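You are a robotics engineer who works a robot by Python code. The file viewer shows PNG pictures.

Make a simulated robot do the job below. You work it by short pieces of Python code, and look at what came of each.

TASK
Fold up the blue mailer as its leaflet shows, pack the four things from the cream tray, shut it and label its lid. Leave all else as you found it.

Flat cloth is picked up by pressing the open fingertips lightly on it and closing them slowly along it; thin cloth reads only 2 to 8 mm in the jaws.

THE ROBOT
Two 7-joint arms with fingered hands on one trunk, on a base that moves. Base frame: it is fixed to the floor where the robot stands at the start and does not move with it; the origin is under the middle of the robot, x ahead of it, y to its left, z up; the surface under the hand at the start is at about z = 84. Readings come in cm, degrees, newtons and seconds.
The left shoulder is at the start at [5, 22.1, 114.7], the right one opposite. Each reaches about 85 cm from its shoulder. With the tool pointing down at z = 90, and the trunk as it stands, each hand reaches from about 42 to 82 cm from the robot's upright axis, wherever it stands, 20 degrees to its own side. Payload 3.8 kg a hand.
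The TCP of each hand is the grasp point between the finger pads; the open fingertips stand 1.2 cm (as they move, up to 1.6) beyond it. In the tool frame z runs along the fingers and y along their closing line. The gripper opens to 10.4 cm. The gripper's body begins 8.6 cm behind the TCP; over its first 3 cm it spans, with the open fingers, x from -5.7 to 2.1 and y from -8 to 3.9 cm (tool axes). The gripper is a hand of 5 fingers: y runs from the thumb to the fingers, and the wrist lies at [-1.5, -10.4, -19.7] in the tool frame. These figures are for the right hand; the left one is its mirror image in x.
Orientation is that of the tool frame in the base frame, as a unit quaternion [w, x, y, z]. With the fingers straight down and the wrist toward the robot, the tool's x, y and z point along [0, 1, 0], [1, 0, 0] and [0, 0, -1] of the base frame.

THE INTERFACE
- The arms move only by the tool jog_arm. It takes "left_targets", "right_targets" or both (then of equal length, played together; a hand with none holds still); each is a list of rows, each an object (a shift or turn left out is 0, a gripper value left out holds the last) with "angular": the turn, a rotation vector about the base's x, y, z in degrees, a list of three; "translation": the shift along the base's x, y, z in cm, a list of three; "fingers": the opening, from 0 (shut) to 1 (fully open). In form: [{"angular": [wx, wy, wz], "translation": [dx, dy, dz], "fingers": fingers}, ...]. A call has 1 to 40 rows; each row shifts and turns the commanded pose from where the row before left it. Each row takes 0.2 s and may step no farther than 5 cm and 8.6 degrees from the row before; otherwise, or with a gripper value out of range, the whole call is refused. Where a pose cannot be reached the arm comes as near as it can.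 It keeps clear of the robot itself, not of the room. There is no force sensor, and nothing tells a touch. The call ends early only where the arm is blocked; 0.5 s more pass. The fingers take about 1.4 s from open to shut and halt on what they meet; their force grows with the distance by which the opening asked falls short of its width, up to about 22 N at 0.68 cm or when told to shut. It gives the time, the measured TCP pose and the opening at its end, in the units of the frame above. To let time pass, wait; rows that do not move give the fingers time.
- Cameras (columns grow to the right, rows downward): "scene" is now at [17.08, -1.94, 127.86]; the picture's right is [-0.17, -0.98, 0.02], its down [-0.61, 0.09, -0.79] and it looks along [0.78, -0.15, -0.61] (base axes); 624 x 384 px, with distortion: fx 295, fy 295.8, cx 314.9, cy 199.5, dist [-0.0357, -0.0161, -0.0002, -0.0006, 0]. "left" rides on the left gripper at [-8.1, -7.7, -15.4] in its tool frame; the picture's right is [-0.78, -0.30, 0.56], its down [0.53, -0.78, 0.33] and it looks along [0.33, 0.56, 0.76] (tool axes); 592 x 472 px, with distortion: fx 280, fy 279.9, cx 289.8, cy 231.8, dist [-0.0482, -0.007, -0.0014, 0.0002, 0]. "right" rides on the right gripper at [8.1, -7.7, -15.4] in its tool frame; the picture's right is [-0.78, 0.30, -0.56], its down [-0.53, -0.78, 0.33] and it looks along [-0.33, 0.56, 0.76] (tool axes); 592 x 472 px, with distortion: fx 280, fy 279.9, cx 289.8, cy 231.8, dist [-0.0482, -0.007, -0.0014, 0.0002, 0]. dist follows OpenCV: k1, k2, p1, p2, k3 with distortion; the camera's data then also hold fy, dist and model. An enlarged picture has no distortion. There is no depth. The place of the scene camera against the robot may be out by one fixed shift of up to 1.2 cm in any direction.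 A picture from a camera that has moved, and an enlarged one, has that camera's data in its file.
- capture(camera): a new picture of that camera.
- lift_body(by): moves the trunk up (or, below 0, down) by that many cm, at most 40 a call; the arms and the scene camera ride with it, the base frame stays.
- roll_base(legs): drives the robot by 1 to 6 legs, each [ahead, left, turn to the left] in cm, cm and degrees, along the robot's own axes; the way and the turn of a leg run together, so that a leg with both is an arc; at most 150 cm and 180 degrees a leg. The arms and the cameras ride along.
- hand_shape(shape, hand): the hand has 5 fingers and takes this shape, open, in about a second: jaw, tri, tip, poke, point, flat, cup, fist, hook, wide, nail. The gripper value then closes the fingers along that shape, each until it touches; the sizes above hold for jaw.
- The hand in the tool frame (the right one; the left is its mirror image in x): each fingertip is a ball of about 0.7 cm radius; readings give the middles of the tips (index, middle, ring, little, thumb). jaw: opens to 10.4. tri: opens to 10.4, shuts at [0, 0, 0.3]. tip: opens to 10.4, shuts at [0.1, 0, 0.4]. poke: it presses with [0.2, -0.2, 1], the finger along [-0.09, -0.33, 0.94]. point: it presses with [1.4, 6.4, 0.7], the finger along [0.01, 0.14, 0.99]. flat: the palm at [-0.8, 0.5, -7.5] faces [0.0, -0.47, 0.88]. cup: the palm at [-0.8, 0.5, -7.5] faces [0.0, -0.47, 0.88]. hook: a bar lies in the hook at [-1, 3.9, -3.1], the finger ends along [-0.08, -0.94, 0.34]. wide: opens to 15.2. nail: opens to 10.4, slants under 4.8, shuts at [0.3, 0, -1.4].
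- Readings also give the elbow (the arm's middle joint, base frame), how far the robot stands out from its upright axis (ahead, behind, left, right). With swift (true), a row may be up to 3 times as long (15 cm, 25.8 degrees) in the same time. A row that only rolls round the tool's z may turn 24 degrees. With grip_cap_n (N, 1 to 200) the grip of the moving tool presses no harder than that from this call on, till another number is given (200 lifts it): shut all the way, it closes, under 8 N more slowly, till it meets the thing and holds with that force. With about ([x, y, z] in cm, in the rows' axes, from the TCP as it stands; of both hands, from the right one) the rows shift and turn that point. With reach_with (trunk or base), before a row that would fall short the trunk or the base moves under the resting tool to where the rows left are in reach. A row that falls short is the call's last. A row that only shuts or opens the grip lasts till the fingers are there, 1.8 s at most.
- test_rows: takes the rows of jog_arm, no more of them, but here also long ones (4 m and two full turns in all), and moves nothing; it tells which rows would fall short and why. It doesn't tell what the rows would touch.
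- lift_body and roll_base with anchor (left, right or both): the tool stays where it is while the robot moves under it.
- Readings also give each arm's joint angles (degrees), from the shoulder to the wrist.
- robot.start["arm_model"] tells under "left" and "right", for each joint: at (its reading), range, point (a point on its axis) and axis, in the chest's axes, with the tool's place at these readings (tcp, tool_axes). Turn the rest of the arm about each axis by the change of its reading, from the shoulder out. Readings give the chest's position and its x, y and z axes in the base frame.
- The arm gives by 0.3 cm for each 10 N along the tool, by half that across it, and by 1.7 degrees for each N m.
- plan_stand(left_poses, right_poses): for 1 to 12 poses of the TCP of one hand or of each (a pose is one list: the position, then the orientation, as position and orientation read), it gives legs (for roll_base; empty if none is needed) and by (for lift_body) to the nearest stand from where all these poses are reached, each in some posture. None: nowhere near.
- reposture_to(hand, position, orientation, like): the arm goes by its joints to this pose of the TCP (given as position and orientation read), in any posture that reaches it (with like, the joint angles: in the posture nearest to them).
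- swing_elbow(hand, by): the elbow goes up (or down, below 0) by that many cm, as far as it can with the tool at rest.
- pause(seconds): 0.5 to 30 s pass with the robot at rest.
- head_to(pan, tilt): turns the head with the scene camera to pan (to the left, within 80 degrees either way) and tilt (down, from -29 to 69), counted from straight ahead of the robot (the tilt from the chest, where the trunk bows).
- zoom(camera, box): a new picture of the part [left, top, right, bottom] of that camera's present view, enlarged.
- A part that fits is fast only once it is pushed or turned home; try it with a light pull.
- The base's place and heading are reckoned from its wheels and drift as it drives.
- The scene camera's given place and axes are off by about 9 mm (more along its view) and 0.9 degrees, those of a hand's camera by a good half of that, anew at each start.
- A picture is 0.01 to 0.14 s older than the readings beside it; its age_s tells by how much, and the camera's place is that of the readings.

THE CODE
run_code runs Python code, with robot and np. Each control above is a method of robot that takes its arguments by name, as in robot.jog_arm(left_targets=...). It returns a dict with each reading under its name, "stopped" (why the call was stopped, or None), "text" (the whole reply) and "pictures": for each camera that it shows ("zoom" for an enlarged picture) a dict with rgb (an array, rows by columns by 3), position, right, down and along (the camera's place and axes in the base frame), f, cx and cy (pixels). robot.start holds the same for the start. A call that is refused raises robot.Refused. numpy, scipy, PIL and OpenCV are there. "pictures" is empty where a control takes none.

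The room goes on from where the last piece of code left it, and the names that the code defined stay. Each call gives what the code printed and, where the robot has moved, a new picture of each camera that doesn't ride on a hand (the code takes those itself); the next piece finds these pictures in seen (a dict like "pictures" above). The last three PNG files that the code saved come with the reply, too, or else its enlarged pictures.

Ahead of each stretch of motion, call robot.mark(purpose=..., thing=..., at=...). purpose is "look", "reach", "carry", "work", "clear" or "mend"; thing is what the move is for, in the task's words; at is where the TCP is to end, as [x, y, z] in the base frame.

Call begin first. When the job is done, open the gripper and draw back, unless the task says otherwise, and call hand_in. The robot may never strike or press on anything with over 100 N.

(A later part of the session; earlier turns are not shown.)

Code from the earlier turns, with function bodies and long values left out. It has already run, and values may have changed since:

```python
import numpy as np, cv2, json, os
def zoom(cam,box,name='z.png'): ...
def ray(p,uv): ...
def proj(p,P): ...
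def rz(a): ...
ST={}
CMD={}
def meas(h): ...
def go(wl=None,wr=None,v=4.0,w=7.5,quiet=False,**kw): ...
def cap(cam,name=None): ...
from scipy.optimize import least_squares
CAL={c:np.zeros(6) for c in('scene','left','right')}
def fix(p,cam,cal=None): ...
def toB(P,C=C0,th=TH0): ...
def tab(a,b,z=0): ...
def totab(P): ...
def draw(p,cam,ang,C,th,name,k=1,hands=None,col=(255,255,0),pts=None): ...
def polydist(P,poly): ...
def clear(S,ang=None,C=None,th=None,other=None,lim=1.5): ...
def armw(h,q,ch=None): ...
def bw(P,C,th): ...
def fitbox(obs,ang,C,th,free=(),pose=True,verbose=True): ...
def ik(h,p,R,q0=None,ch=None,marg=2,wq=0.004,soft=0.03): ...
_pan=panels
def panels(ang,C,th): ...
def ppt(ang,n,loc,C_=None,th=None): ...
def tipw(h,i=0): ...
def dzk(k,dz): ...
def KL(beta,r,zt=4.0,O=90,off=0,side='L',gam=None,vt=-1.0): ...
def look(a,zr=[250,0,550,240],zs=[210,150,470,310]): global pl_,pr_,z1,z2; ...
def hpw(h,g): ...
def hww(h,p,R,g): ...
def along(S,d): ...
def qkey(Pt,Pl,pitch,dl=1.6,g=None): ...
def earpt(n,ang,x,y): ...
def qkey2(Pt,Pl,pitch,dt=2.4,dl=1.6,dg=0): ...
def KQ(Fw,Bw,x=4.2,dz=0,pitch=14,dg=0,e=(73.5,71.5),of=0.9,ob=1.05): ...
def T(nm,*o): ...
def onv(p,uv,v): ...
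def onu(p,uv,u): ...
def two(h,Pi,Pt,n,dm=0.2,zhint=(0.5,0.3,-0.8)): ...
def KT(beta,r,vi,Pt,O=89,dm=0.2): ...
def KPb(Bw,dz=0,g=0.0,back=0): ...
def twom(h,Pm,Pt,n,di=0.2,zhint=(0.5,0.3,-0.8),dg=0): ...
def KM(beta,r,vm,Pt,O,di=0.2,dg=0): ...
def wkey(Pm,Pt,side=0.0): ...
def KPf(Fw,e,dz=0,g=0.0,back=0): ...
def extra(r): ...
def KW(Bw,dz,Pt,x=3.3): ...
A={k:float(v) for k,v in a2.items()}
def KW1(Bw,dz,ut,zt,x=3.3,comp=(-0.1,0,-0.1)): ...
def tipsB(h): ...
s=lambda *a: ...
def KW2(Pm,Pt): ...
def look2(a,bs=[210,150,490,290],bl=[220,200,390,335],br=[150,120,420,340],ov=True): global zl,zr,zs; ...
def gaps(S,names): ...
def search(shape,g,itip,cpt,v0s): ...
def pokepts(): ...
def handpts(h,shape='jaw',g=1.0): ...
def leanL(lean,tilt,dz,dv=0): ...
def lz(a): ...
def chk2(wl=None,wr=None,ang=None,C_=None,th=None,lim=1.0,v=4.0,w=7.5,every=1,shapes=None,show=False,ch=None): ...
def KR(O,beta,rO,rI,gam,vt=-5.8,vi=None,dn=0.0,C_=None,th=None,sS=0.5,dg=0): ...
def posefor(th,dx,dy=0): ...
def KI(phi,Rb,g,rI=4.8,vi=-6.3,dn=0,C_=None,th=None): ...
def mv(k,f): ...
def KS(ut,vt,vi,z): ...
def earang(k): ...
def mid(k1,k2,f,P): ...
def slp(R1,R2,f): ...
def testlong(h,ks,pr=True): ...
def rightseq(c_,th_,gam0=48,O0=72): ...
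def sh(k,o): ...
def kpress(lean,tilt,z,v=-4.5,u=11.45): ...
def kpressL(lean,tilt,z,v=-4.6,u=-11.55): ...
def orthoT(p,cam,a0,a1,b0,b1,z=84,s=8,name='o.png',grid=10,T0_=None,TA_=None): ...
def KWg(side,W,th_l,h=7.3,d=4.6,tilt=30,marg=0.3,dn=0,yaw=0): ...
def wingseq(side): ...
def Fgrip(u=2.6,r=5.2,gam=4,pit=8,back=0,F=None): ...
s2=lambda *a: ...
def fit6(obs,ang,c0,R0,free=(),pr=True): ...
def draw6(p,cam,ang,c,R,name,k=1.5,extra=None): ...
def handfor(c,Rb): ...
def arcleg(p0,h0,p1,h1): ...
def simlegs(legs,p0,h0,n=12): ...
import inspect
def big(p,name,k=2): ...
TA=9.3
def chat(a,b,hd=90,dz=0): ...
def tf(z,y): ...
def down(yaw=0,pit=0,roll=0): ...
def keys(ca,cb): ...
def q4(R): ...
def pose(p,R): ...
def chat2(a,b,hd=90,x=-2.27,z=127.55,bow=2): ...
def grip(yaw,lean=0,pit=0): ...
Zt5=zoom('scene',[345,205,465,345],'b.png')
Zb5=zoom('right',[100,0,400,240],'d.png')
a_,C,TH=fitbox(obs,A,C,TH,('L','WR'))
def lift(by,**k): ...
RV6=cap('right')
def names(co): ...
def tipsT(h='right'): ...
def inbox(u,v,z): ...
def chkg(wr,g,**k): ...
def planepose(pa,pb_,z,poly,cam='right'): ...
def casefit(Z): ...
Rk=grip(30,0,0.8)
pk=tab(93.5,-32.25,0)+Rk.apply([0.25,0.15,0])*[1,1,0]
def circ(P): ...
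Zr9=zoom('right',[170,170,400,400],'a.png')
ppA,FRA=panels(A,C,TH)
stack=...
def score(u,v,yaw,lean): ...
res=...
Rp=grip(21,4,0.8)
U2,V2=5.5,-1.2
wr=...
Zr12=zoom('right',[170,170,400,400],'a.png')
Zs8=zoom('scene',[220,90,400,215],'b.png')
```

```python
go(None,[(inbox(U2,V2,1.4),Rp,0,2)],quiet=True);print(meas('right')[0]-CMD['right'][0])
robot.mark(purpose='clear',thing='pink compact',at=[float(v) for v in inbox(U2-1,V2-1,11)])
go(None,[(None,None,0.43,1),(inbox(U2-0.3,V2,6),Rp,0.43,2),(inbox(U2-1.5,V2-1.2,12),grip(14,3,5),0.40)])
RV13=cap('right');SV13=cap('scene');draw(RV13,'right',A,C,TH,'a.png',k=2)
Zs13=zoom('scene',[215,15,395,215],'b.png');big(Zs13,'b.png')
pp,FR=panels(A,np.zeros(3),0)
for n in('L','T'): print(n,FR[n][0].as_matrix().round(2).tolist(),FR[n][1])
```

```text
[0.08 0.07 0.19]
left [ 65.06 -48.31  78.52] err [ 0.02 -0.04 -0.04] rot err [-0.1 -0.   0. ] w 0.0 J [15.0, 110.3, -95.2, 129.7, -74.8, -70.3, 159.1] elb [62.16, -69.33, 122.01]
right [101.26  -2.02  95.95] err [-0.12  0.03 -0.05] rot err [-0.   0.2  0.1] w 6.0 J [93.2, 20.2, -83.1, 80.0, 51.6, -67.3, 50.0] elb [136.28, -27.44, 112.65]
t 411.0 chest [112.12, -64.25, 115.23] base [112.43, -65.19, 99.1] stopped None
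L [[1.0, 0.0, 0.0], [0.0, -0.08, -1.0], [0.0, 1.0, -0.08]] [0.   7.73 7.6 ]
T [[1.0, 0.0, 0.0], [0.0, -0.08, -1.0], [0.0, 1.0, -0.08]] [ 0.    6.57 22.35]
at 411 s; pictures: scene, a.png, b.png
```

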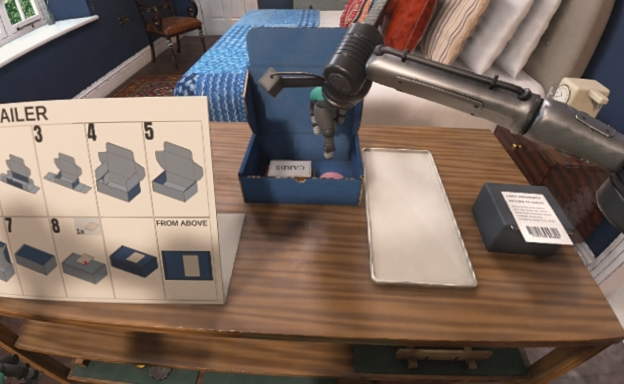

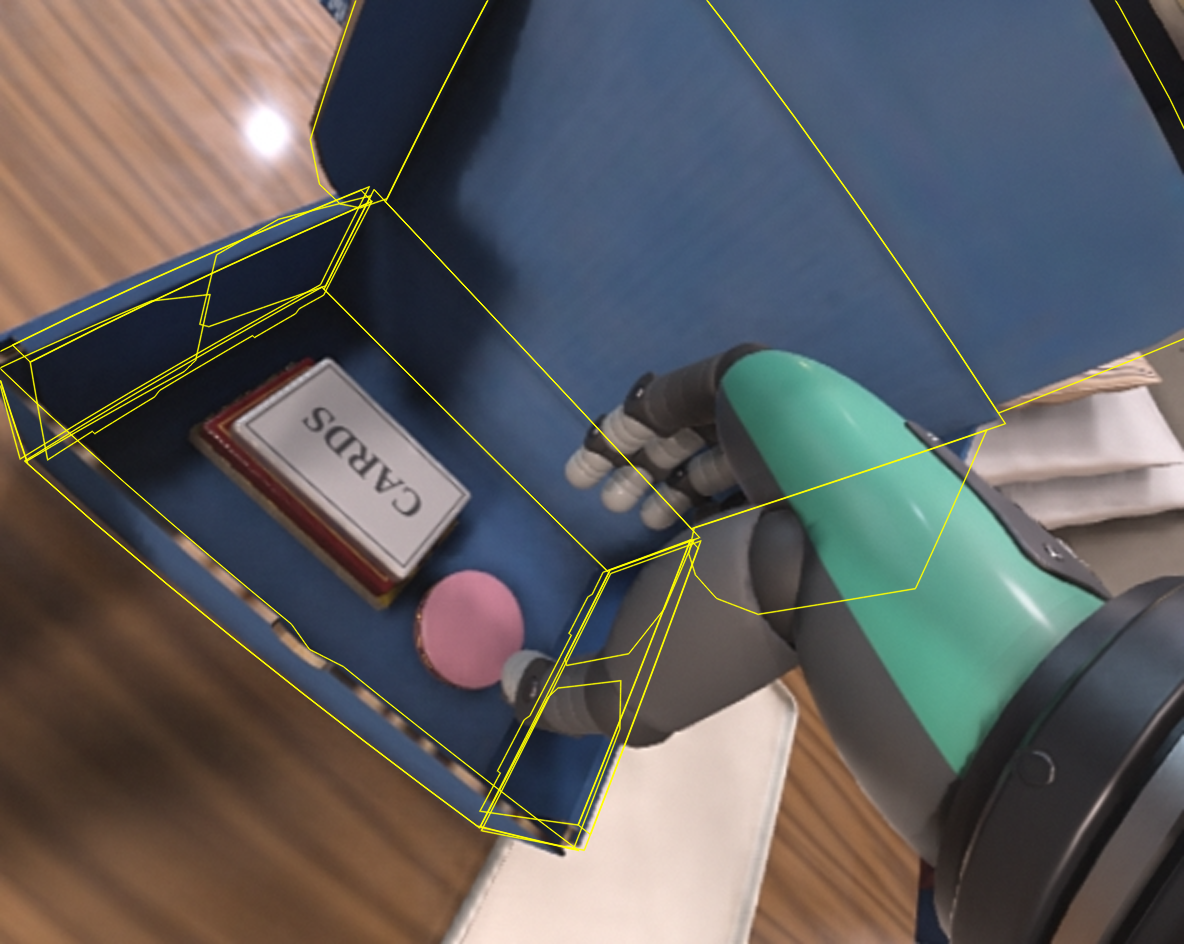

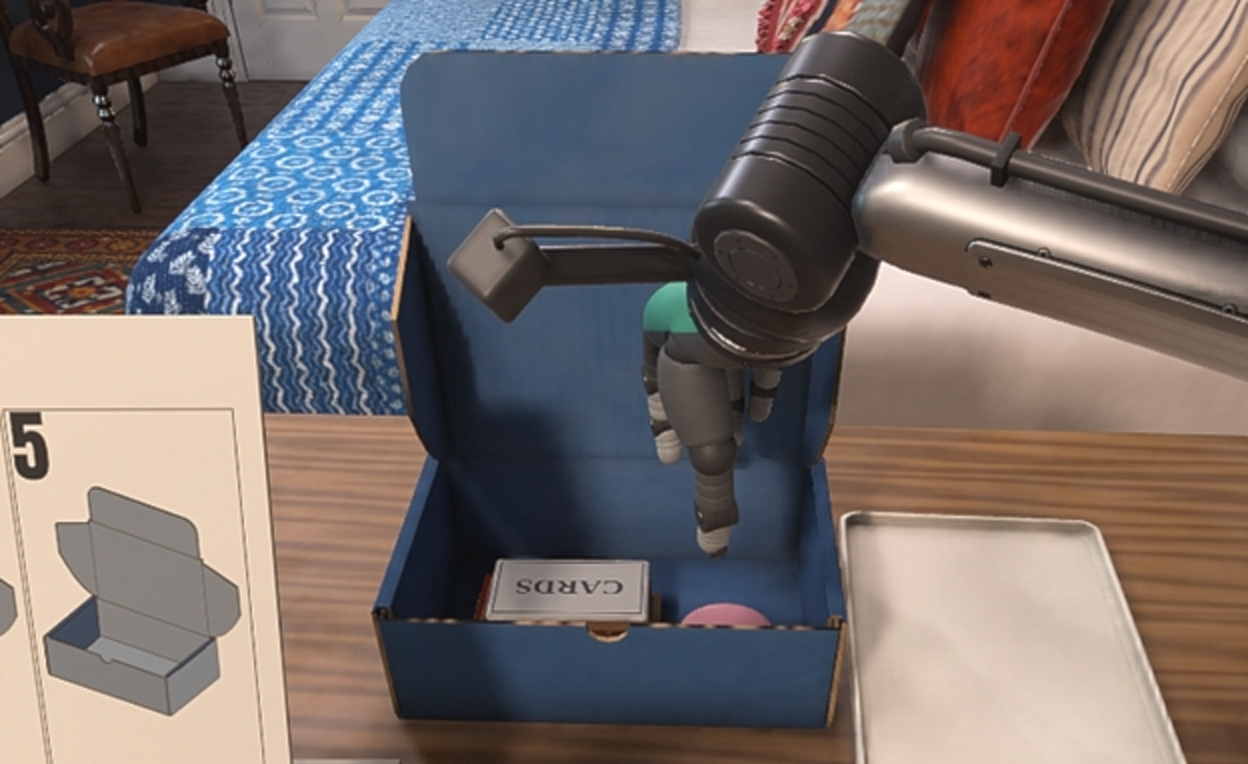

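```python
A['F']=86.5
obs=[('right',Zb5,[('F',0,(64,467)),('F',6,(88,430)),('F',2,(73,55)),('L',2,(511,338)),('WR',5,(371,353)),('L',0,(297,164))]),
     ('right',RV6,[('F',0,s2(314,398)),('F',6,s2(372,314)),('L',2,s2(1038,166)),('WR',5,s2(866,163))]),
     ('right',RV13,[('F',0,s2(483,828)),('F',6,s2(563,851)),('F',1,s2(22,458)),('L',2,s2(1000,421))])]
a_,C,TH=fitbox(obs,A,C,TH,('L','WR','F'));A.update({k:float(a_[k]) for k in('L','WR','F')});print(totab(C),TH)
pp,FR=panels(A,C,TH)
SP=[(pp['F'][1],(400,718)),(pp['F'][0],(826,726)),(pp['F'][2],(379,621)),(pp['F'][6],(838,628)),(pp['L'][3],(412,202)),(pp['WL'][5],(396,318)),(pp['L'][0],(438,458)),(pp['L'][1],(812,462))]
ex=[(tab(84.06,-32.11,1.7),Zt5,(435,268)),(tab(88.99,-32.24,1.7),Zt5,(544,272)),(tab(87.9,-27.75,1.6),Zt5,(504,203)),(tab(87.95,-44.12,1.27),Zt5,(564,503))]
x0=CAL['scene'].copy()
def f_(x):
    cal={'scene':x};q_=fix(Zs13,'scene',cal);r=[((proj(q_,P)[0]-s2(*u))*np.linalg.norm(P-q_['position'])/q_['f']) for P,u in SP]
    for P,p_,u in ex: q_=fix(p_,'scene',cal);r.append((proj(q_,P)[0]-s2(*u))*np.linalg.norm(P-q_['position'])/q_['f'])
    return np.r_[np.concatenate(r),(x-x0)*0.1]
s_=least_squares(f_,x0);print(x0,s_.x,f_(x0)[:-6].round(1),s_.fun[:-6].round(1));CAL['scene']=s_.x
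draw(Zs13,'scene',A,C,TH,'a.png',k=2)
```

```text
C [96.88 -0.5  84.25] th 11.0 {'B': 90.5, 'L': np.float64(4.3), 'F': np.float64(88.0), 'eBR': 90, 'eFR': 90, 'eBL': 81.2, 'eFL': 92.3, 'OL': 90, 'SL': 90, 'IL': 90, 'OR': 90, 'SR': 90, 'IR': 90, 'WR': np.float64(87.5), 'WL': 90.5, 'T': 0} res [-0.1 -0.1  0.2 -0.2 -0.4 -0.7 -0.1 -0.1 -0.  -0.1  0.3  0.1 -0.2  0.   0.2 -0.   0.2  0.3  0.   0.1 -0.4 -0.2  0.5 -0.   0.1  0.2  0.1  0. ]
[[ 67.46 -26.88   0.25]] 11.006412228426749
[-0.33  0.51 -0.14 -0.99 -0.75  0.3 ] [ 0.06  1.01 -0.53 -0.96 -0.87  0.28] [0.8 0.8 0.7 0.7 0.6 0.3 0.9 0.3 0.1 0.5 0.3 0.6 1.  0.1 0.2 0.1 0.6 0.7 0.6 0.8 0.6 0.7 0.6 0.9] [ 0.3  0.2  0.1  0.1  0.2 -0.2  0.3 -0.2 -0.4  0.1 -0.2  0.2  0.5 -0.4 -0.4 -0.3 -0.1  0.  -0.1  0.2 -0.1  0.1 -0.1  0.1]
at 411 s; pictures: a.png
```

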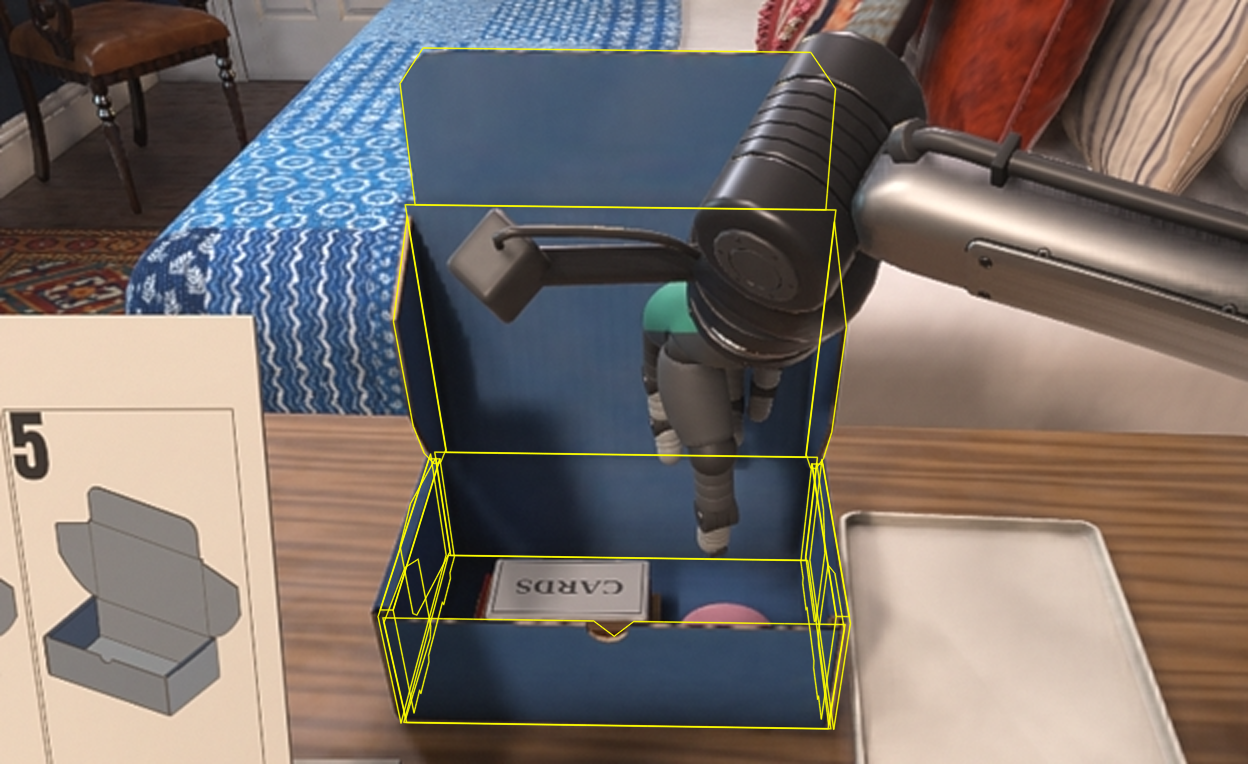

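```python
def AA(L,T,**k): return {**A,'L':L,'T':T,**k}
def bR(pit,yaw=0,lean=0): return grip(TH-TA+yaw,lean,pit)
def pinch(L,T,pit,s_=5.3,u=2.0,g=0.0,off=(0,0,0)):
    P=ppt(AA(L,T),'T',[u,s_,-0.13]);R=bR(pit);return (P-R.apply([0,-0.12,0.28])+rz(TH).apply(off),R,g)
L0=A['L']
app=[(inbox(3,-1.5,21),bR(14),0.33),(inbox(2,0.5,29.5),bR(23),0.29),pinch(L0,0,25,g=0.27,off=(0,-1.2,3.4)),pinch(L0,0,25,g=0.25,off=(0,0,1.2)),pinch(L0,0,25,g=0.2)]
chk2(None,app,lim=1.2);print('--')
path=[(L0,0,25),(9,8,30),(10,25,38),(8,45,50),(6,65,62),(5,85,74),(5,102,84)]
path2=[(10,92,82),(20,78,78),(30,66,76),(40,55,74),(50,45,72),(60,36,72)]
keep=list(CMD['right'])
q=None
for L,T,pit in path+path2:
    p,R,g=pinch(L,T,pit);q,e1,e2=ik('right',p,R,q);S=np.vstack([hww('right',p,R,0),armw('right',q)])
    print(L,T,pit,toB(p,C,TH).round(1),q.round(0),round(e1,2),clear(S,AA(L,T),C,TH,None,3.0))
```

```text
6 right [ 98.3   2.6 114.5]  T:0.9(mid9)
9 right [ 97.7   5.9 112.2] [105.   8. -80.  63.  40. -65.  59.] T:0.9(lit9)
--
4.332411508112479 0 25 [[ 2.   6.2 27.9]] [105.   9. -81.  63.  40. -65.  59.] 0.0 T:-0.6(lit9)
9 8 30 [[ 2.   3.8 27.6]] [104.  14. -82.  76.  33. -68.  68.] 0.0 T:-0.3(lit9)
10 25 38 [[ 2.   2.  26.8]] [101.  18. -85.  87.  21. -70.  77.] 0.0 T:-0.1(thumb9)
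8 45 50 [[ 2.   1.2 25.8]] [ 97.  21. -89.  93.   3. -71.  88.] 0.0 T:-0.2(thumb9)
6 65 62 [[ 2.   0.9 24.3]] [ 93.  21. -94.  94. -16. -73.  99.] 0.0 board:2.9(cam) T:-0.2(thumb9)
5 85 74 [[ 2.   0.8 22.6]] [  90.   19. -101.   90.  -33.  -77.  110.] 0.0 board:3.0(cam) T:-0.2(thumb9)
5 102 84 [[ 2.  1. 21.]] [  87.   15. -105.   82.  -45.  -82.  118.] 0.0 T:-0.2(thumb9)
10 92 82 [[ 2.  -0.4 21.3]] [  87.   17. -105.   87.  -43.  -83.  115.] 0.0 T:-0.2(thumb9)
20 78 78 [[ 2. -3. 21.]] [  88.   20. -104.   95.  -40.  -85.  111.] 0.0 board:2.7(cam) T:-0.2(thumb9)
30 66 76 [[ 2.  -5.3 20.1]] [  87.   22. -104.  101.  -39.  -88.  108.] 0.0 T:-0.2(thumb9)
40 55 74 [[ 2.  -7.4 18.7]] [  86.   23. -105.  105.  -38.  -90.  107.] 0.0 T:-0.2(thumb9)
50 45 72 [[ 2.  -9.2 16.8]] [  84.   23. -106.  107.  -38.  -93.  106.] 0.0 T:-0.2(thumb9)
60 36 72 [[  2.  -10.7  14.6]] [  82.   22. -108.  107.  -41.  -95.  107.] 0.0 T:-0.2(thumb9)
at 411 s; pictures: none, as the robot has not moved
```

```python
app=[(inbox(3,-1.5,21),bR(14),0.33),(inbox(2,0.5,30),bR(23),0.29),pinch(L0,0,25,g=0.27,off=(0,-1.0,3.6)),pinch(L0,0,25,g=0.25,off=(0,0,1.5)),pinch(L0,0,25,g=0.2)]
robot.mark(purpose='reach',thing='tuck flap of the mailer',at=[float(v) for v in app[-1][0]])
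go(None,app,v=3.5)
def tB(h='right'): p,R=meas(h);return toB(p+R.apply(ST[h+'_fingertips']),C,TH)
print(tB())
RV14=cap('right');draw(RV14,'right',A,C,TH,'a.png',k=2)
Zs14=zoom('scene',[215,0,395,215],'b.png');draw(Zs14,'scene',A,C,TH,'b.png',k=2)
```

```text
left [ 65.06 -48.3   78.54] err [ 0.02 -0.03 -0.02] rot err [-0.1 -0.   0. ] w 0.0 J [15.0, 110.1, -95.2, 129.6, -74.7, -70.2, 159.0] elb [62.07, -69.64, 121.99]
right [ 97.65   6.04 112.22] err [-0.02  0.11  0.03] rot err [-0.1  0.  -0.1] w 3.19 J [103.7, 8.1, -78.8, 62.4, 38.9, -65.8, 58.5] elb [129.87, -27.98, 118.25]
t 414.2 chest [112.18, -64.16, 115.36] base [112.43, -65.19, 99.1] stopped None
[[ 1.35  8.46 28.55]
 [ 3.22  8.48 28.49]
 [ 4.72  8.34 28.91]
 [ 6.26  7.99 30.23]
 [ 1.97  4.32 26.72]]
at 414 s; pictures: scene, a.png, b.png
```

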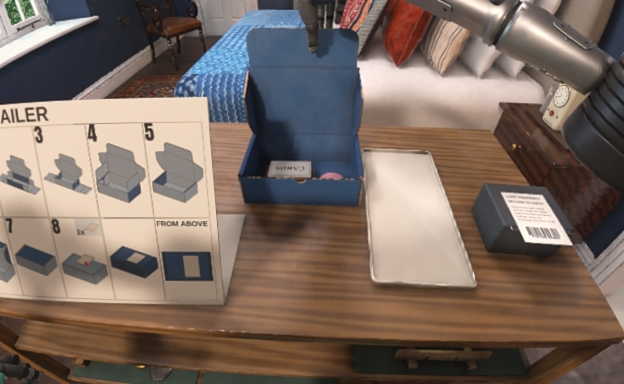

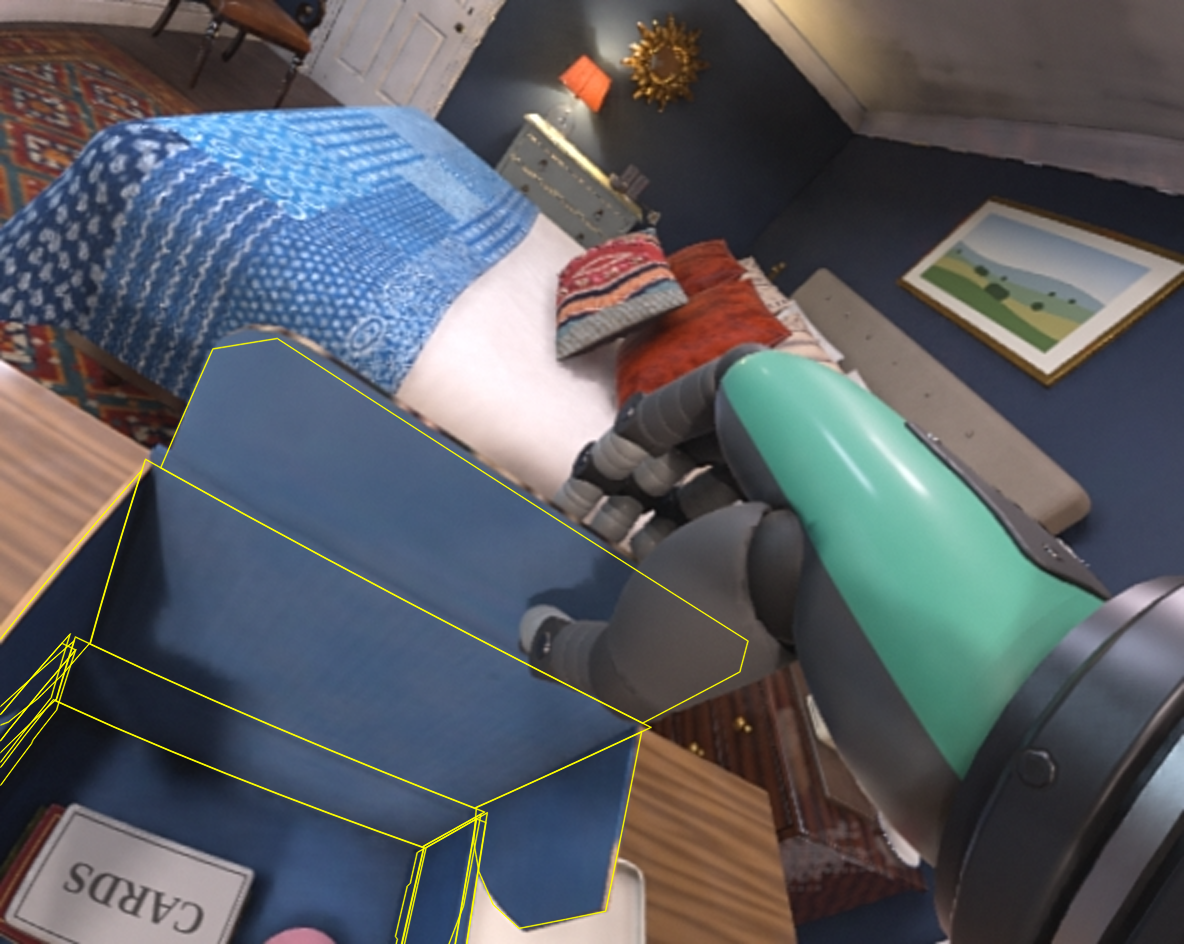

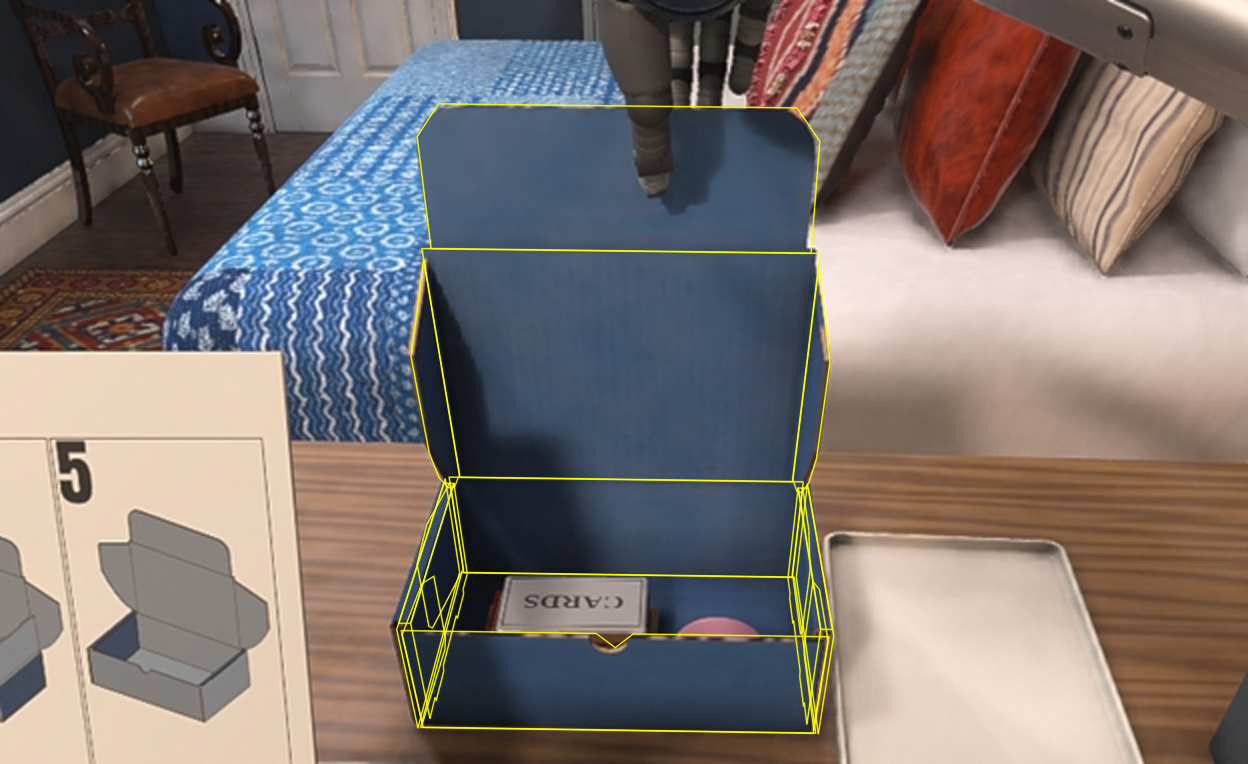

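```python
Zr14=zoom('right',[40,150,400,440],'a.png');draw(Zr14,'right',None,C,TH,'a.png',k=2)
Zs14=zoom('scene',[235,15,375,135],'b.png');big(Zs14,'b.png')
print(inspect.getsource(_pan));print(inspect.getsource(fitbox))
```

```text
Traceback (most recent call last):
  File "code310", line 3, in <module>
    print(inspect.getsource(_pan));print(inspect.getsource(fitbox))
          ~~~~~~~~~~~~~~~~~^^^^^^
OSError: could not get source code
at 414 s; pictures: a.png, b.png
```

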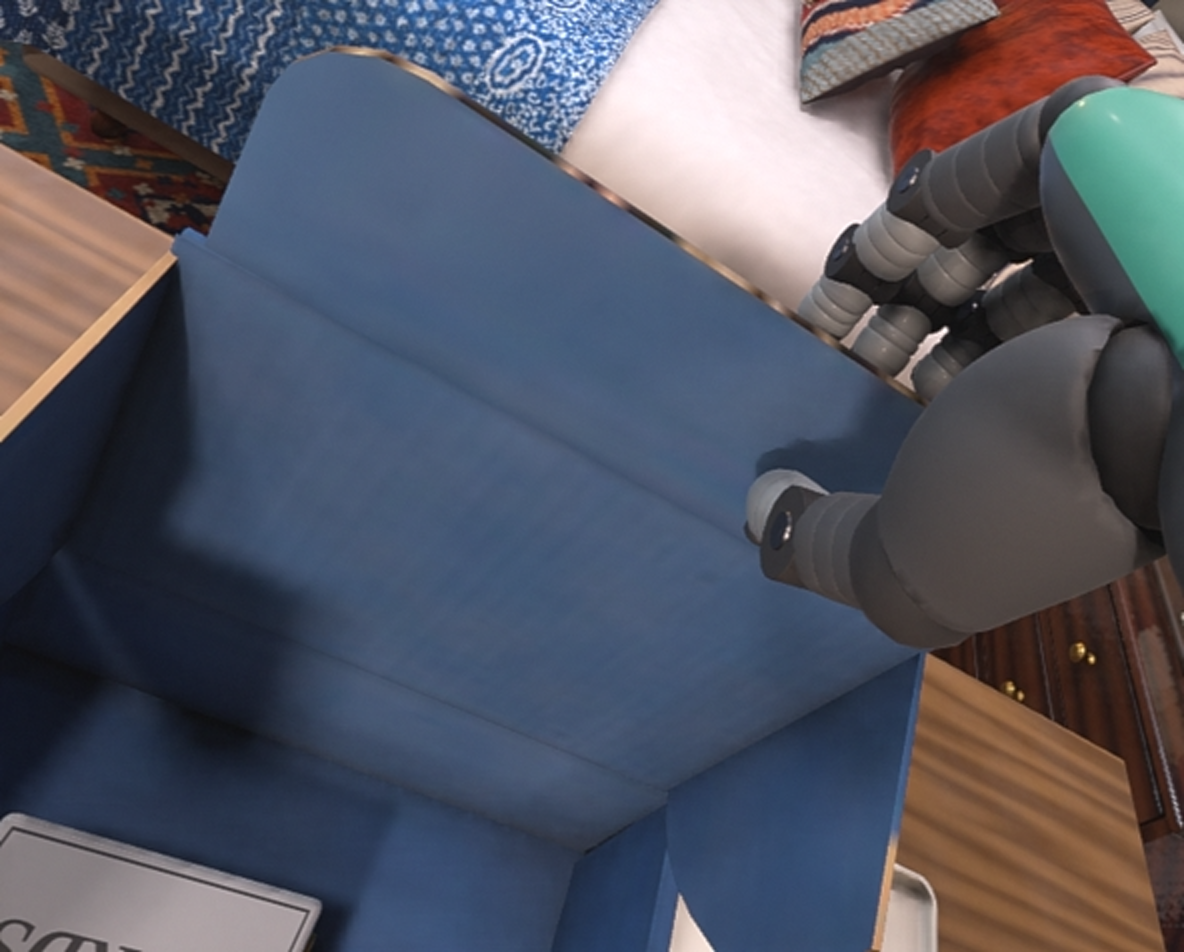

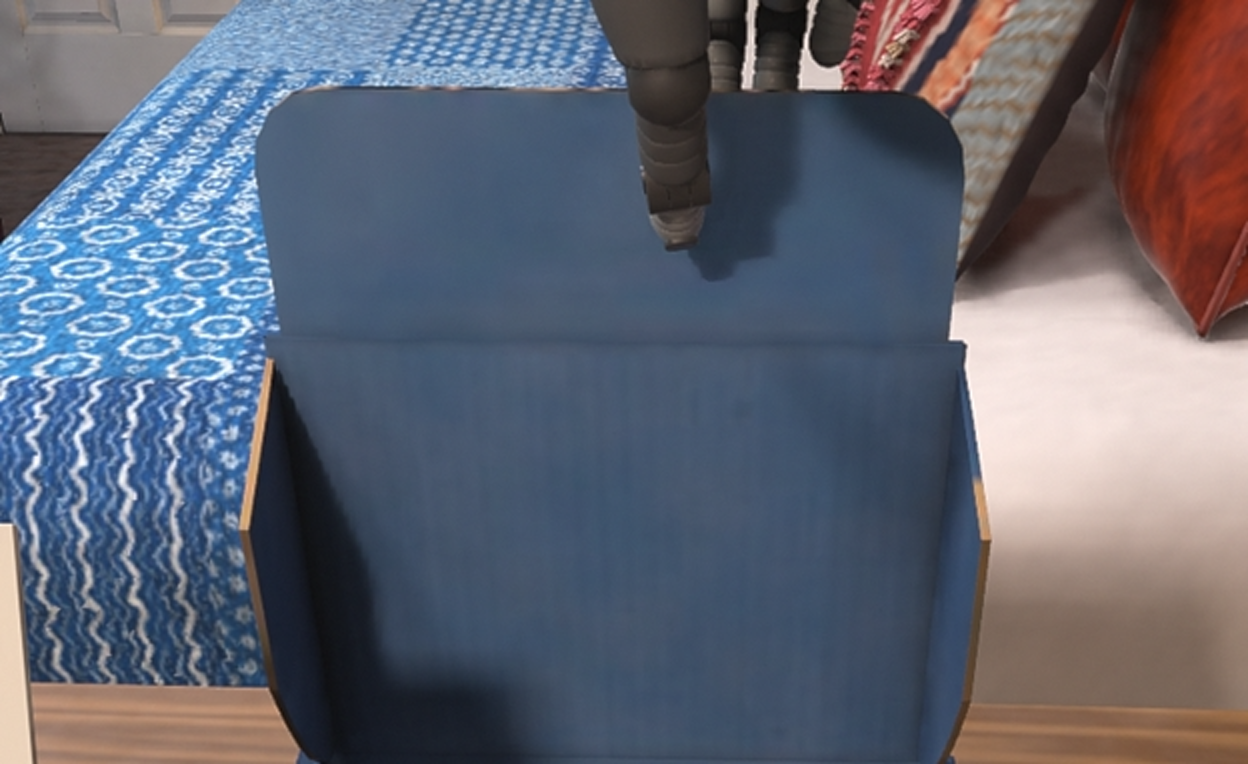

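```python
def linefit(obs):
    Am=[];bv=[]
    for p_,cam,pts in obs:
        q_=fix(p_,cam);o=toB(q_['position'],C,TH).ravel()
        for d in rz(-TH).apply(ray(q_,pts)):
            n=np.array([d[2],-d[1]]);n/=np.linalg.norm(n);Am.append(n);bv.append(n@o[1:])
    Am=np.array(Am);bv=np.array(bv);x_=np.linalg.lstsq(Am,bv,rcond=None)[0];return x_,(Am@x_-bv).round(2)
S2=lambda *a:[s2(*u) for u in a]
print('crease',linefit([(Zr14,'right',S2((290,293),(500,408),(720,528))),(Zb5,'right',[(440,30),(478,205),(508,330)]),(RV6,'right',S2((965,25),(1035,160))),(Zs14,'scene',S2((300,339),(940,344)))]))
print('hinge',linefit([(Zr14,'right',S2((300,648),(480,719),(660,790))),(Zb5,'right',[(301,175),(315,290),(327,370)]),(RV6,'right',S2((640,150),(668,295)))]))
print('top',linefit([(Zr14,'right',S2((600,187),(790,315))),(Zb5,'right',[(577,5),(590,45)]),(RV13,'right',S2((1112,30),(1170,135))),(Zs14,'scene',S2((400,90),(850,92)))]))
print('floor back',linefit([(Zr14,'right',S2((200,712),(400,790),(575,850))),(Zb5,'right',[(262,300),(276,420)])]))
```

```text
crease (array([ 7.02, 22.18]), array([ 0.11,  0.03, -0.06,  0.02, -0.13, -0.09, -0.12,  0.13,  0.02,  0.09]))
hinge (array([7.38, 7.56]), array([ 0.02, -0.01, -0.04,  0.24, -0.07, -0.11,  0.11, -0.14]))
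top (array([ 6.74, 29.14]), array([ 0.11,  0.04, -0.11, -0.07,  0.05,  0.08, -0.08, -0.  ]))
floor back (array([ 7.72, -0.34]), array([ 0.16, -0.08, -0.07,  0.08, -0.09]))
at 414 s; pictures: none, as the robot has not moved
```

```python
A['B']=92.8;A['L']=-1.0
def AA(L,T,**k): return {**A,'L':L-(A['B']-90),'T':T,**k}      # L: lean of the lid from upright
def pinch(L,T,pit,s_=5.2,u=2.0,g=0.0,off=(0,0,0)):
    a=AA(L,T);P=ppt(a,'T',[u,s_,-0.13]);P=P-0.15*rz(TH).apply([0,-np.sin(np.radians(L)),np.cos(np.radians(L))]);R=bR(pit)
    return (P-R.apply([0,-0.12,0.28])+rz(TH).apply(off),R,g)
print(toB(pinch(3,0,25)[0],C,TH))
robot.mark(purpose='work',thing='tuck flap of the mailer',at=[float(v) for v in pinch(5,102,84)[0]])
go(None,[pinch(3,0,25,g=0.15)+(1,),(None,None,0.0,1)],grip_cap_n=12,quiet=True);print(ST['right_width'],tB())
go(None,[pinch(9,8,30)+(2,),pinch(10,25,38)+(2,),pinch(8,45,50)+(2,)]);print(tB())
def view(L,T,bs=[215,0,395,215]):
    global RVn,Zsn
    RVn=cap('right');draw(RVn,'right',AA(L,T),C,TH,'a.png',k=2)
    Zsn=zoom('scene',bs,'b.png');draw(Zsn,'scene',AA(L,T),C,TH,'b.png',k=2)
view(8,45)
```

```text
[[ 2.    6.51 27.73]]
0.12 [[ 1.5   7.22 27.59]
 [ 3.1   7.36 27.66]
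 [ 4.85  7.02 27.92]
 [ 6.31  6.93 29.08]
 [ 2.1   5.92 27.  ]]
left [ 64.99 -48.39  78.65] err [-0.05 -0.12  0.09] rot err [ 0.  -0.1 -0. ] w 0.0 J [15.0, 110.3, -95.2, 129.7, -74.8, -70.3, 159.1] elb [61.91, -69.82, 121.68]
right [ 98.51   0.65 110.49] err [-0.11 -0.39  0.64] rot err [0.7 0.  0.2] w 0.21 J [98.6, 20.9, -89.9, 93.9, 3.3, -71.0, 88.7] elb [136.25, -27.38, 114.63]
t 418.0 chest [112.22, -64.45, 115.22] base [112.43, -65.2, 99.1] stopped None
[[ 1.21  1.52 26.51]
 [ 2.82  1.44 26.56]
 [ 4.64  1.26 26.63]
 [ 6.16  0.5  27.8 ]
 [ 1.73  0.55 25.57]]
at 418 s; pictures: scene, a.png, b.png
```

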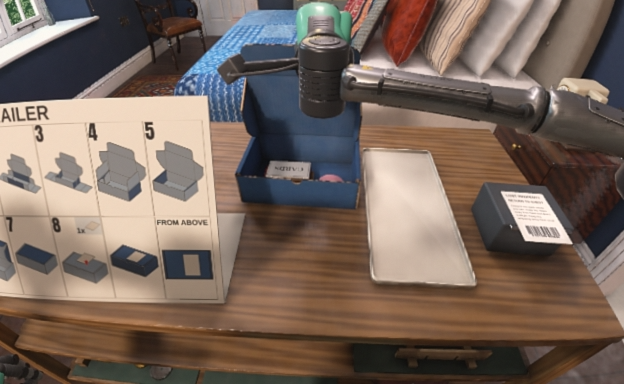

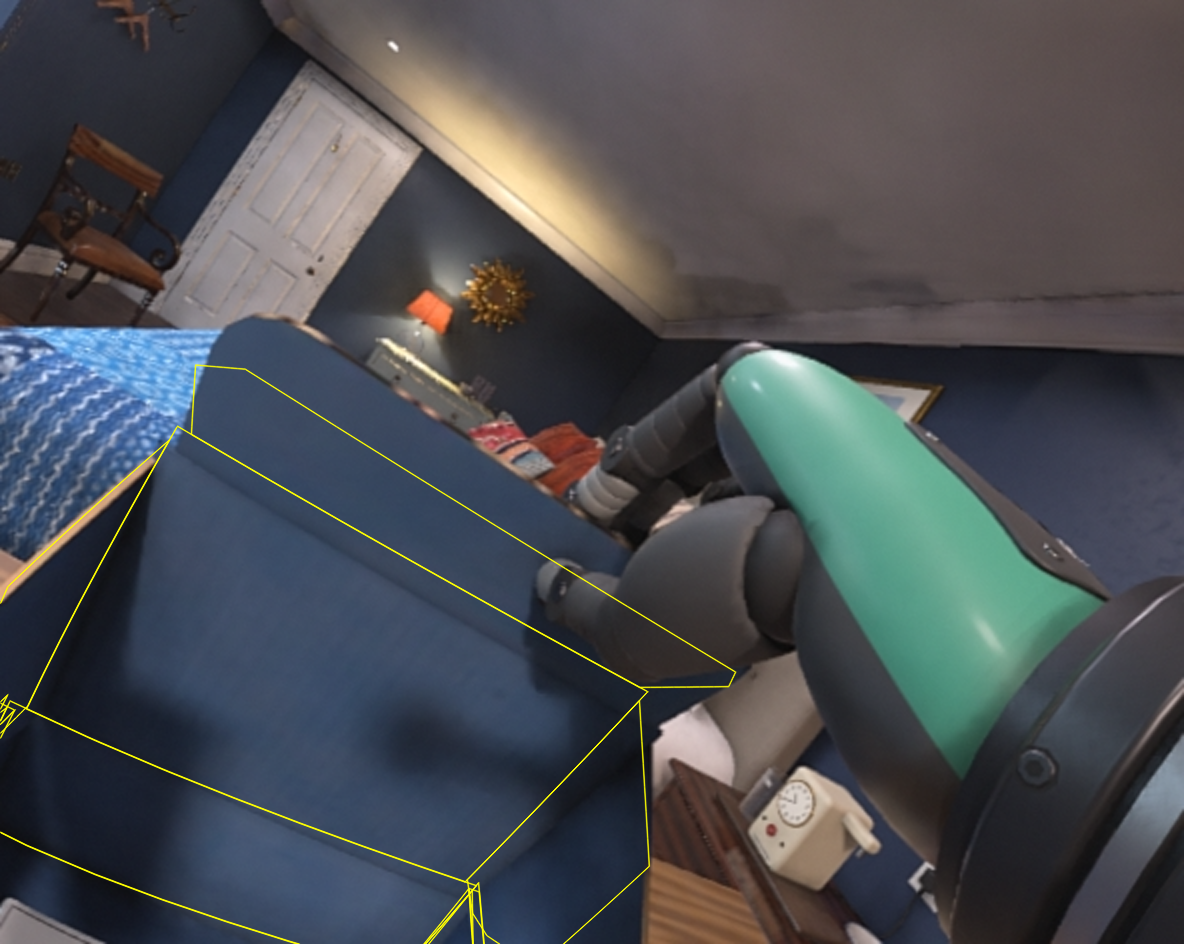

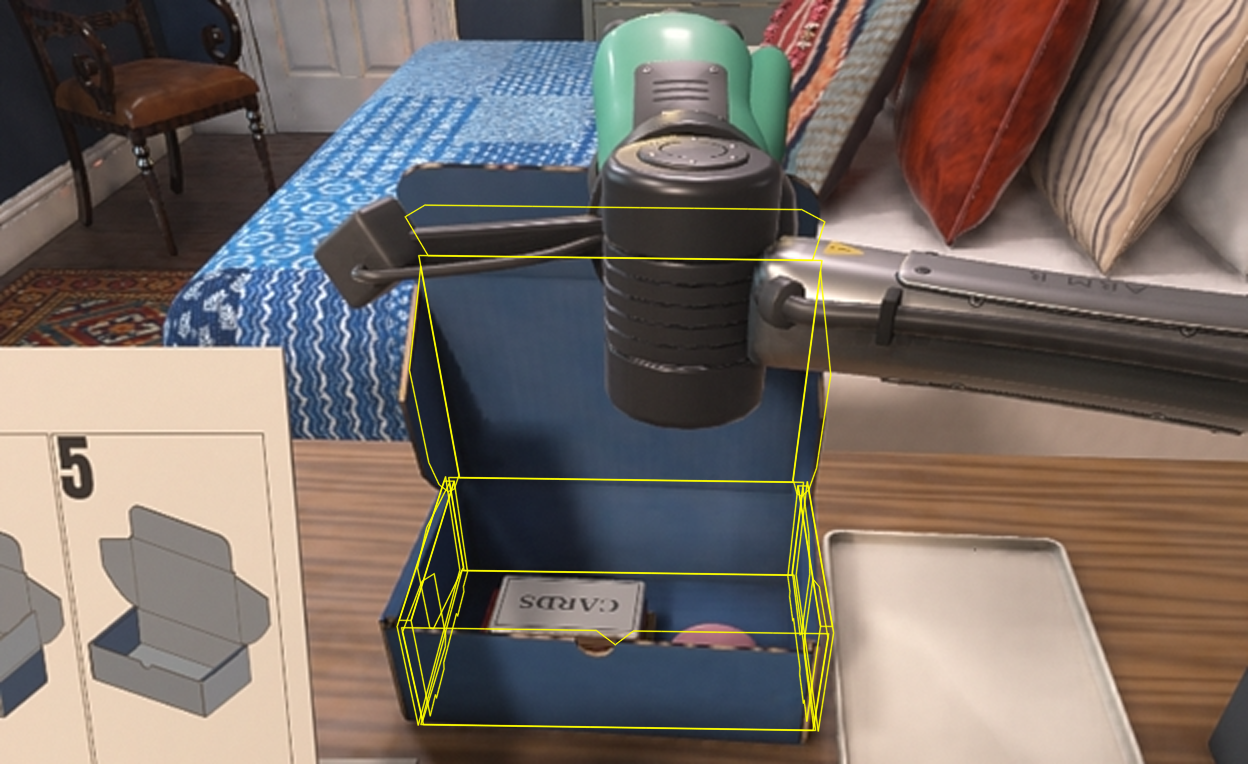

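```python
Zs15=zoom('scene',[225,35,385,220],'a.png'); big(Zs15,'a.png'); Zr15=zoom('right',[0,140,400,472],'b.png'); big(Zr15,'b.png')
```

```text
at 418 s; pictures: a.png, b.png
```

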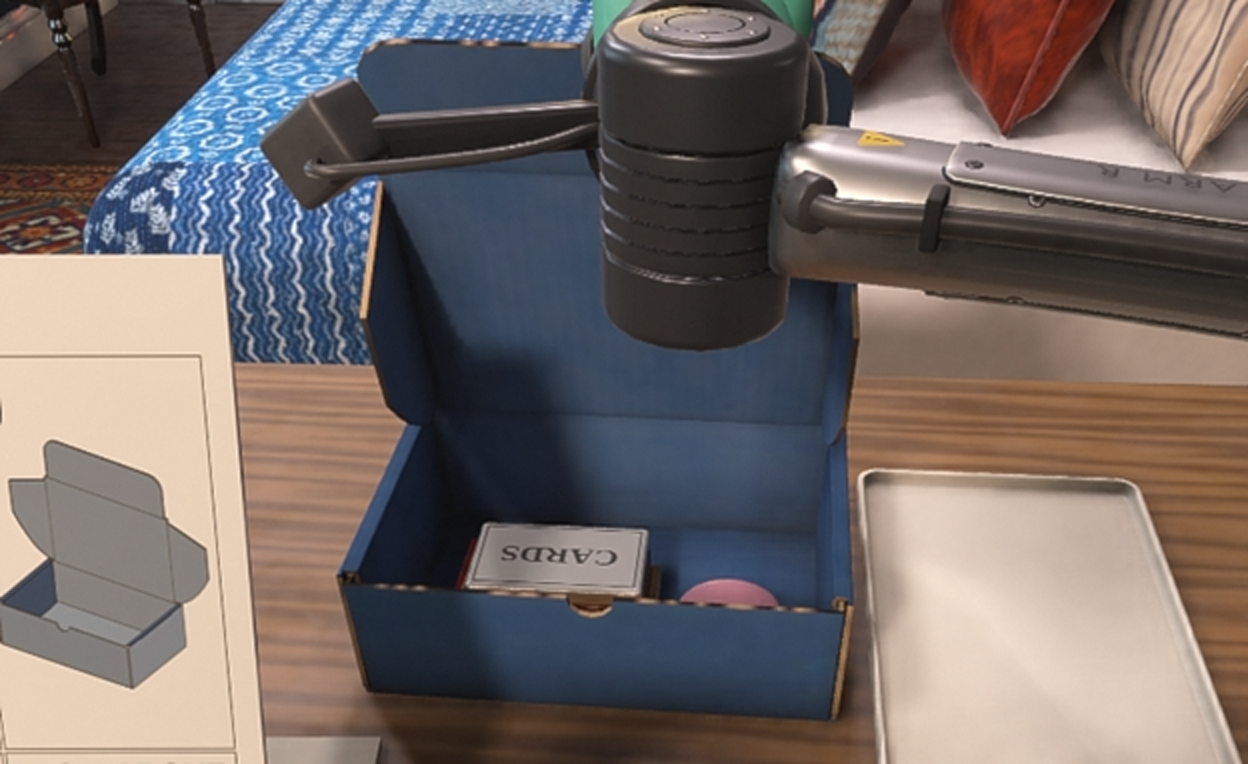

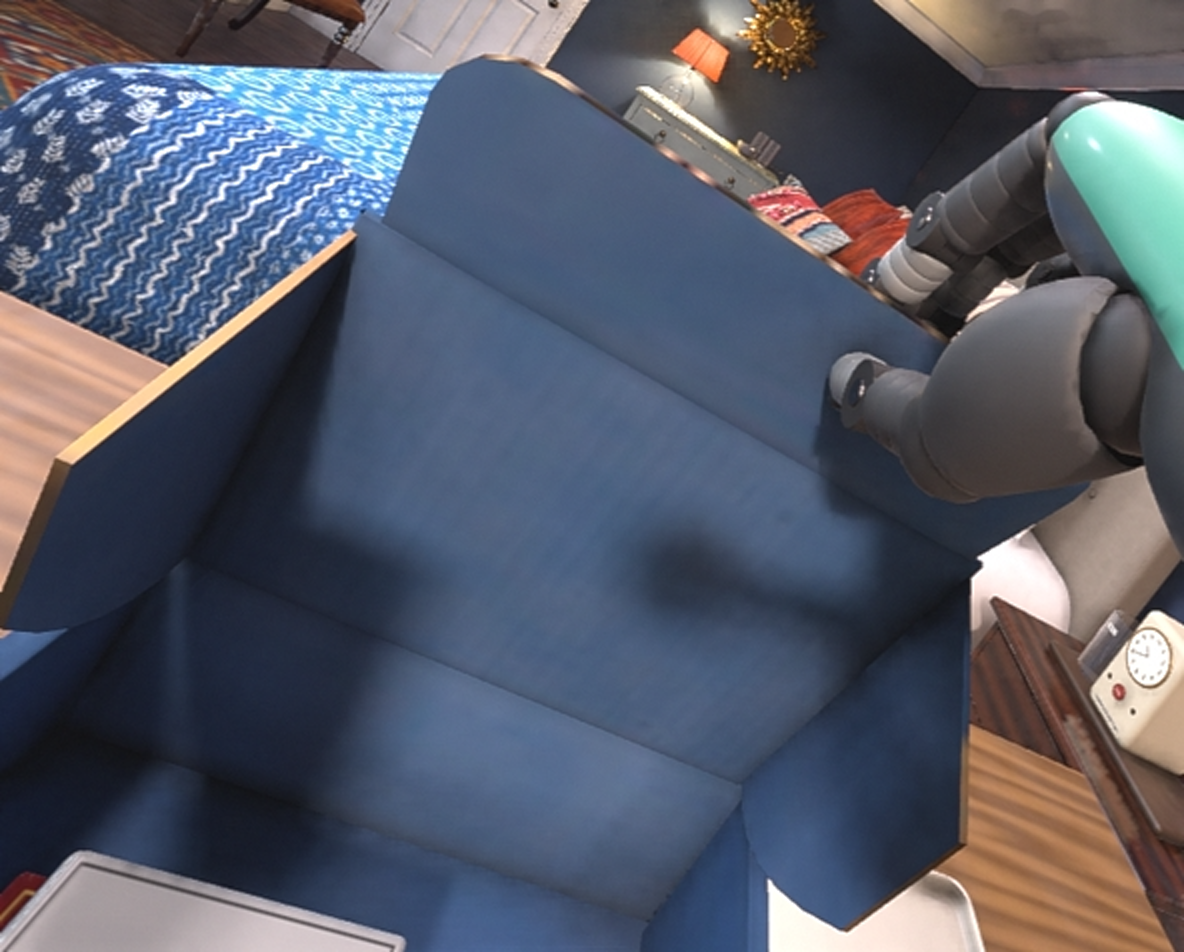

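```python
def pan2(a,c,t):
    pp,FR=panels(a,c,t);d=-0.15*FR['L'][0].apply([0,1,0])
    pp=dict(pp);pp['L']=pp['L']+np.array([0*d,0*d,d,d]);pp['T']=pp['T']+d;pp['T'][2:]-=0.1*FR['T'][0].apply([0,1,0]);return pp,FR
def fitL(obs,ang,C_,th,free=(),pose=1e-4,prior=1e-3):
    free=list(free);FO=[(fix(p,c),d) for c,p,d in obs]
    def un(x): return {**ang,**{k:float(x[3+i]) for i,k in enumerate(free)}},np.array([x[0],x[1],C_[2]]),x[2]
    RY=[[ray(q,uv)[0] for _,_,uv in d] for q,d in FO]
    def f(x):
        a,c,t=un(x);pp,FR=pan2(a,c,t);r=[]
        for (q,d),rs in zip(FO,RY):
            for (n,i,uv),v in zip(d,rs):
                if isinstance(i,int): P=pp[n][i];r+=list((proj(q,P)[0]-uv)*np.linalg.norm(P-q['position'])/q['f'])
                else: P,Q=pp[n][i[0]],pp[n][i[1]];m=np.cross(v,Q-P);r.append((P-q['position'])@m/np.linalg.norm(m))
        return np.r_[r,(x-x0)*np.r_[[pose]*3,[prior]*len(free)]]
    x0=np.r_[C_[0],C_[1],th,[ang.get(k,0) for k in free]].astype(float)
    s_=least_squares(f,x0,loss='soft_l1',f_scale=0.2);a,c,t=un(s_.x)
    print('C',totab(c),'th',round(t,1),{k:round(a[k],1) for k in free},'Labs',round(a['L']+a['B']-90,1),'res',s_.fun[:-len(x0)].round(1));return a,c,t
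def E(n,ij,*pts,k=s2): return [(n,ij,k(*u)) for u in pts]
obs=[('scene',Zs15,E('F',1,(370,691))+E('F',0,(831,718))+E('F',2,(344,583))+E('F',6,(844,611))+E('WL',5,(366,317))+E('WR',5,(856,338))+E('L',(0,1),(480,412),(800,420))+E('T',(3,4),(420,43),(570,46))+E('L',(2,3),(480,169),(590,172))),
     ('right',Zr15,E('L',3,(364,213))+E('L',2,(979,563))+E('L',1,(741,786))+E('WR',5,(963,845))+E('WL',5,(68,464))+E('L',(2,3),(500,290),(780,448))+E('L',(0,1),(300,607),(550,709))+E('T',(3,4),(680,165),(840,268))+E('bot',(2,3),(160,760),(500,872)))]
a_,c_1,t_1=fitL(obs,AA(14,18),C,TH,('L','T','B','WR','WL'))
p,R=meas('right');tw=p+R.apply(ST['right_fingertips']);pp,FR=pan2(a_,c_1,t_1);print(FR['T'][0].inv().apply(tw-pp['T'][:2].mean(0)))
draw(Zr15,'right',a_,c_1,t_1,'a.png',k=2);draw(Zs15,'scene',a_,c_1,t_1,'b.png',k=2)
```

```text
C [[ 67.12 -27.38   0.25]] th 7.1 {'L': 12.1, 'T': 12.9, 'B': 92.4, 'WR': 87.5, 'WL': 93.7} Labs 14.4 res [ 0.1  0.1 -0.1  0.1  0.  -0.2  0.1 -0.2  0.1 -0.3  0.1 -0.3 -0.3  0.1  0.1  0.  -0.1 -0.2 -0.5 -0.   0.1  0.4  0.   0.  -0.  -0.2 -0.  -0.1 -0.2 -0.3 -0.
 -0.  -0.  -0.1 -0.1 -0.1]
[[ 1.42  4.99 -0.65]
 [ 3.04  5.02 -0.69]
 [ 4.87  5.11 -0.67]
 [ 6.43  6.45 -0.63]
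 [ 2.01  4.58  0.62]]
at 418 s; pictures: a.png, b.png
```

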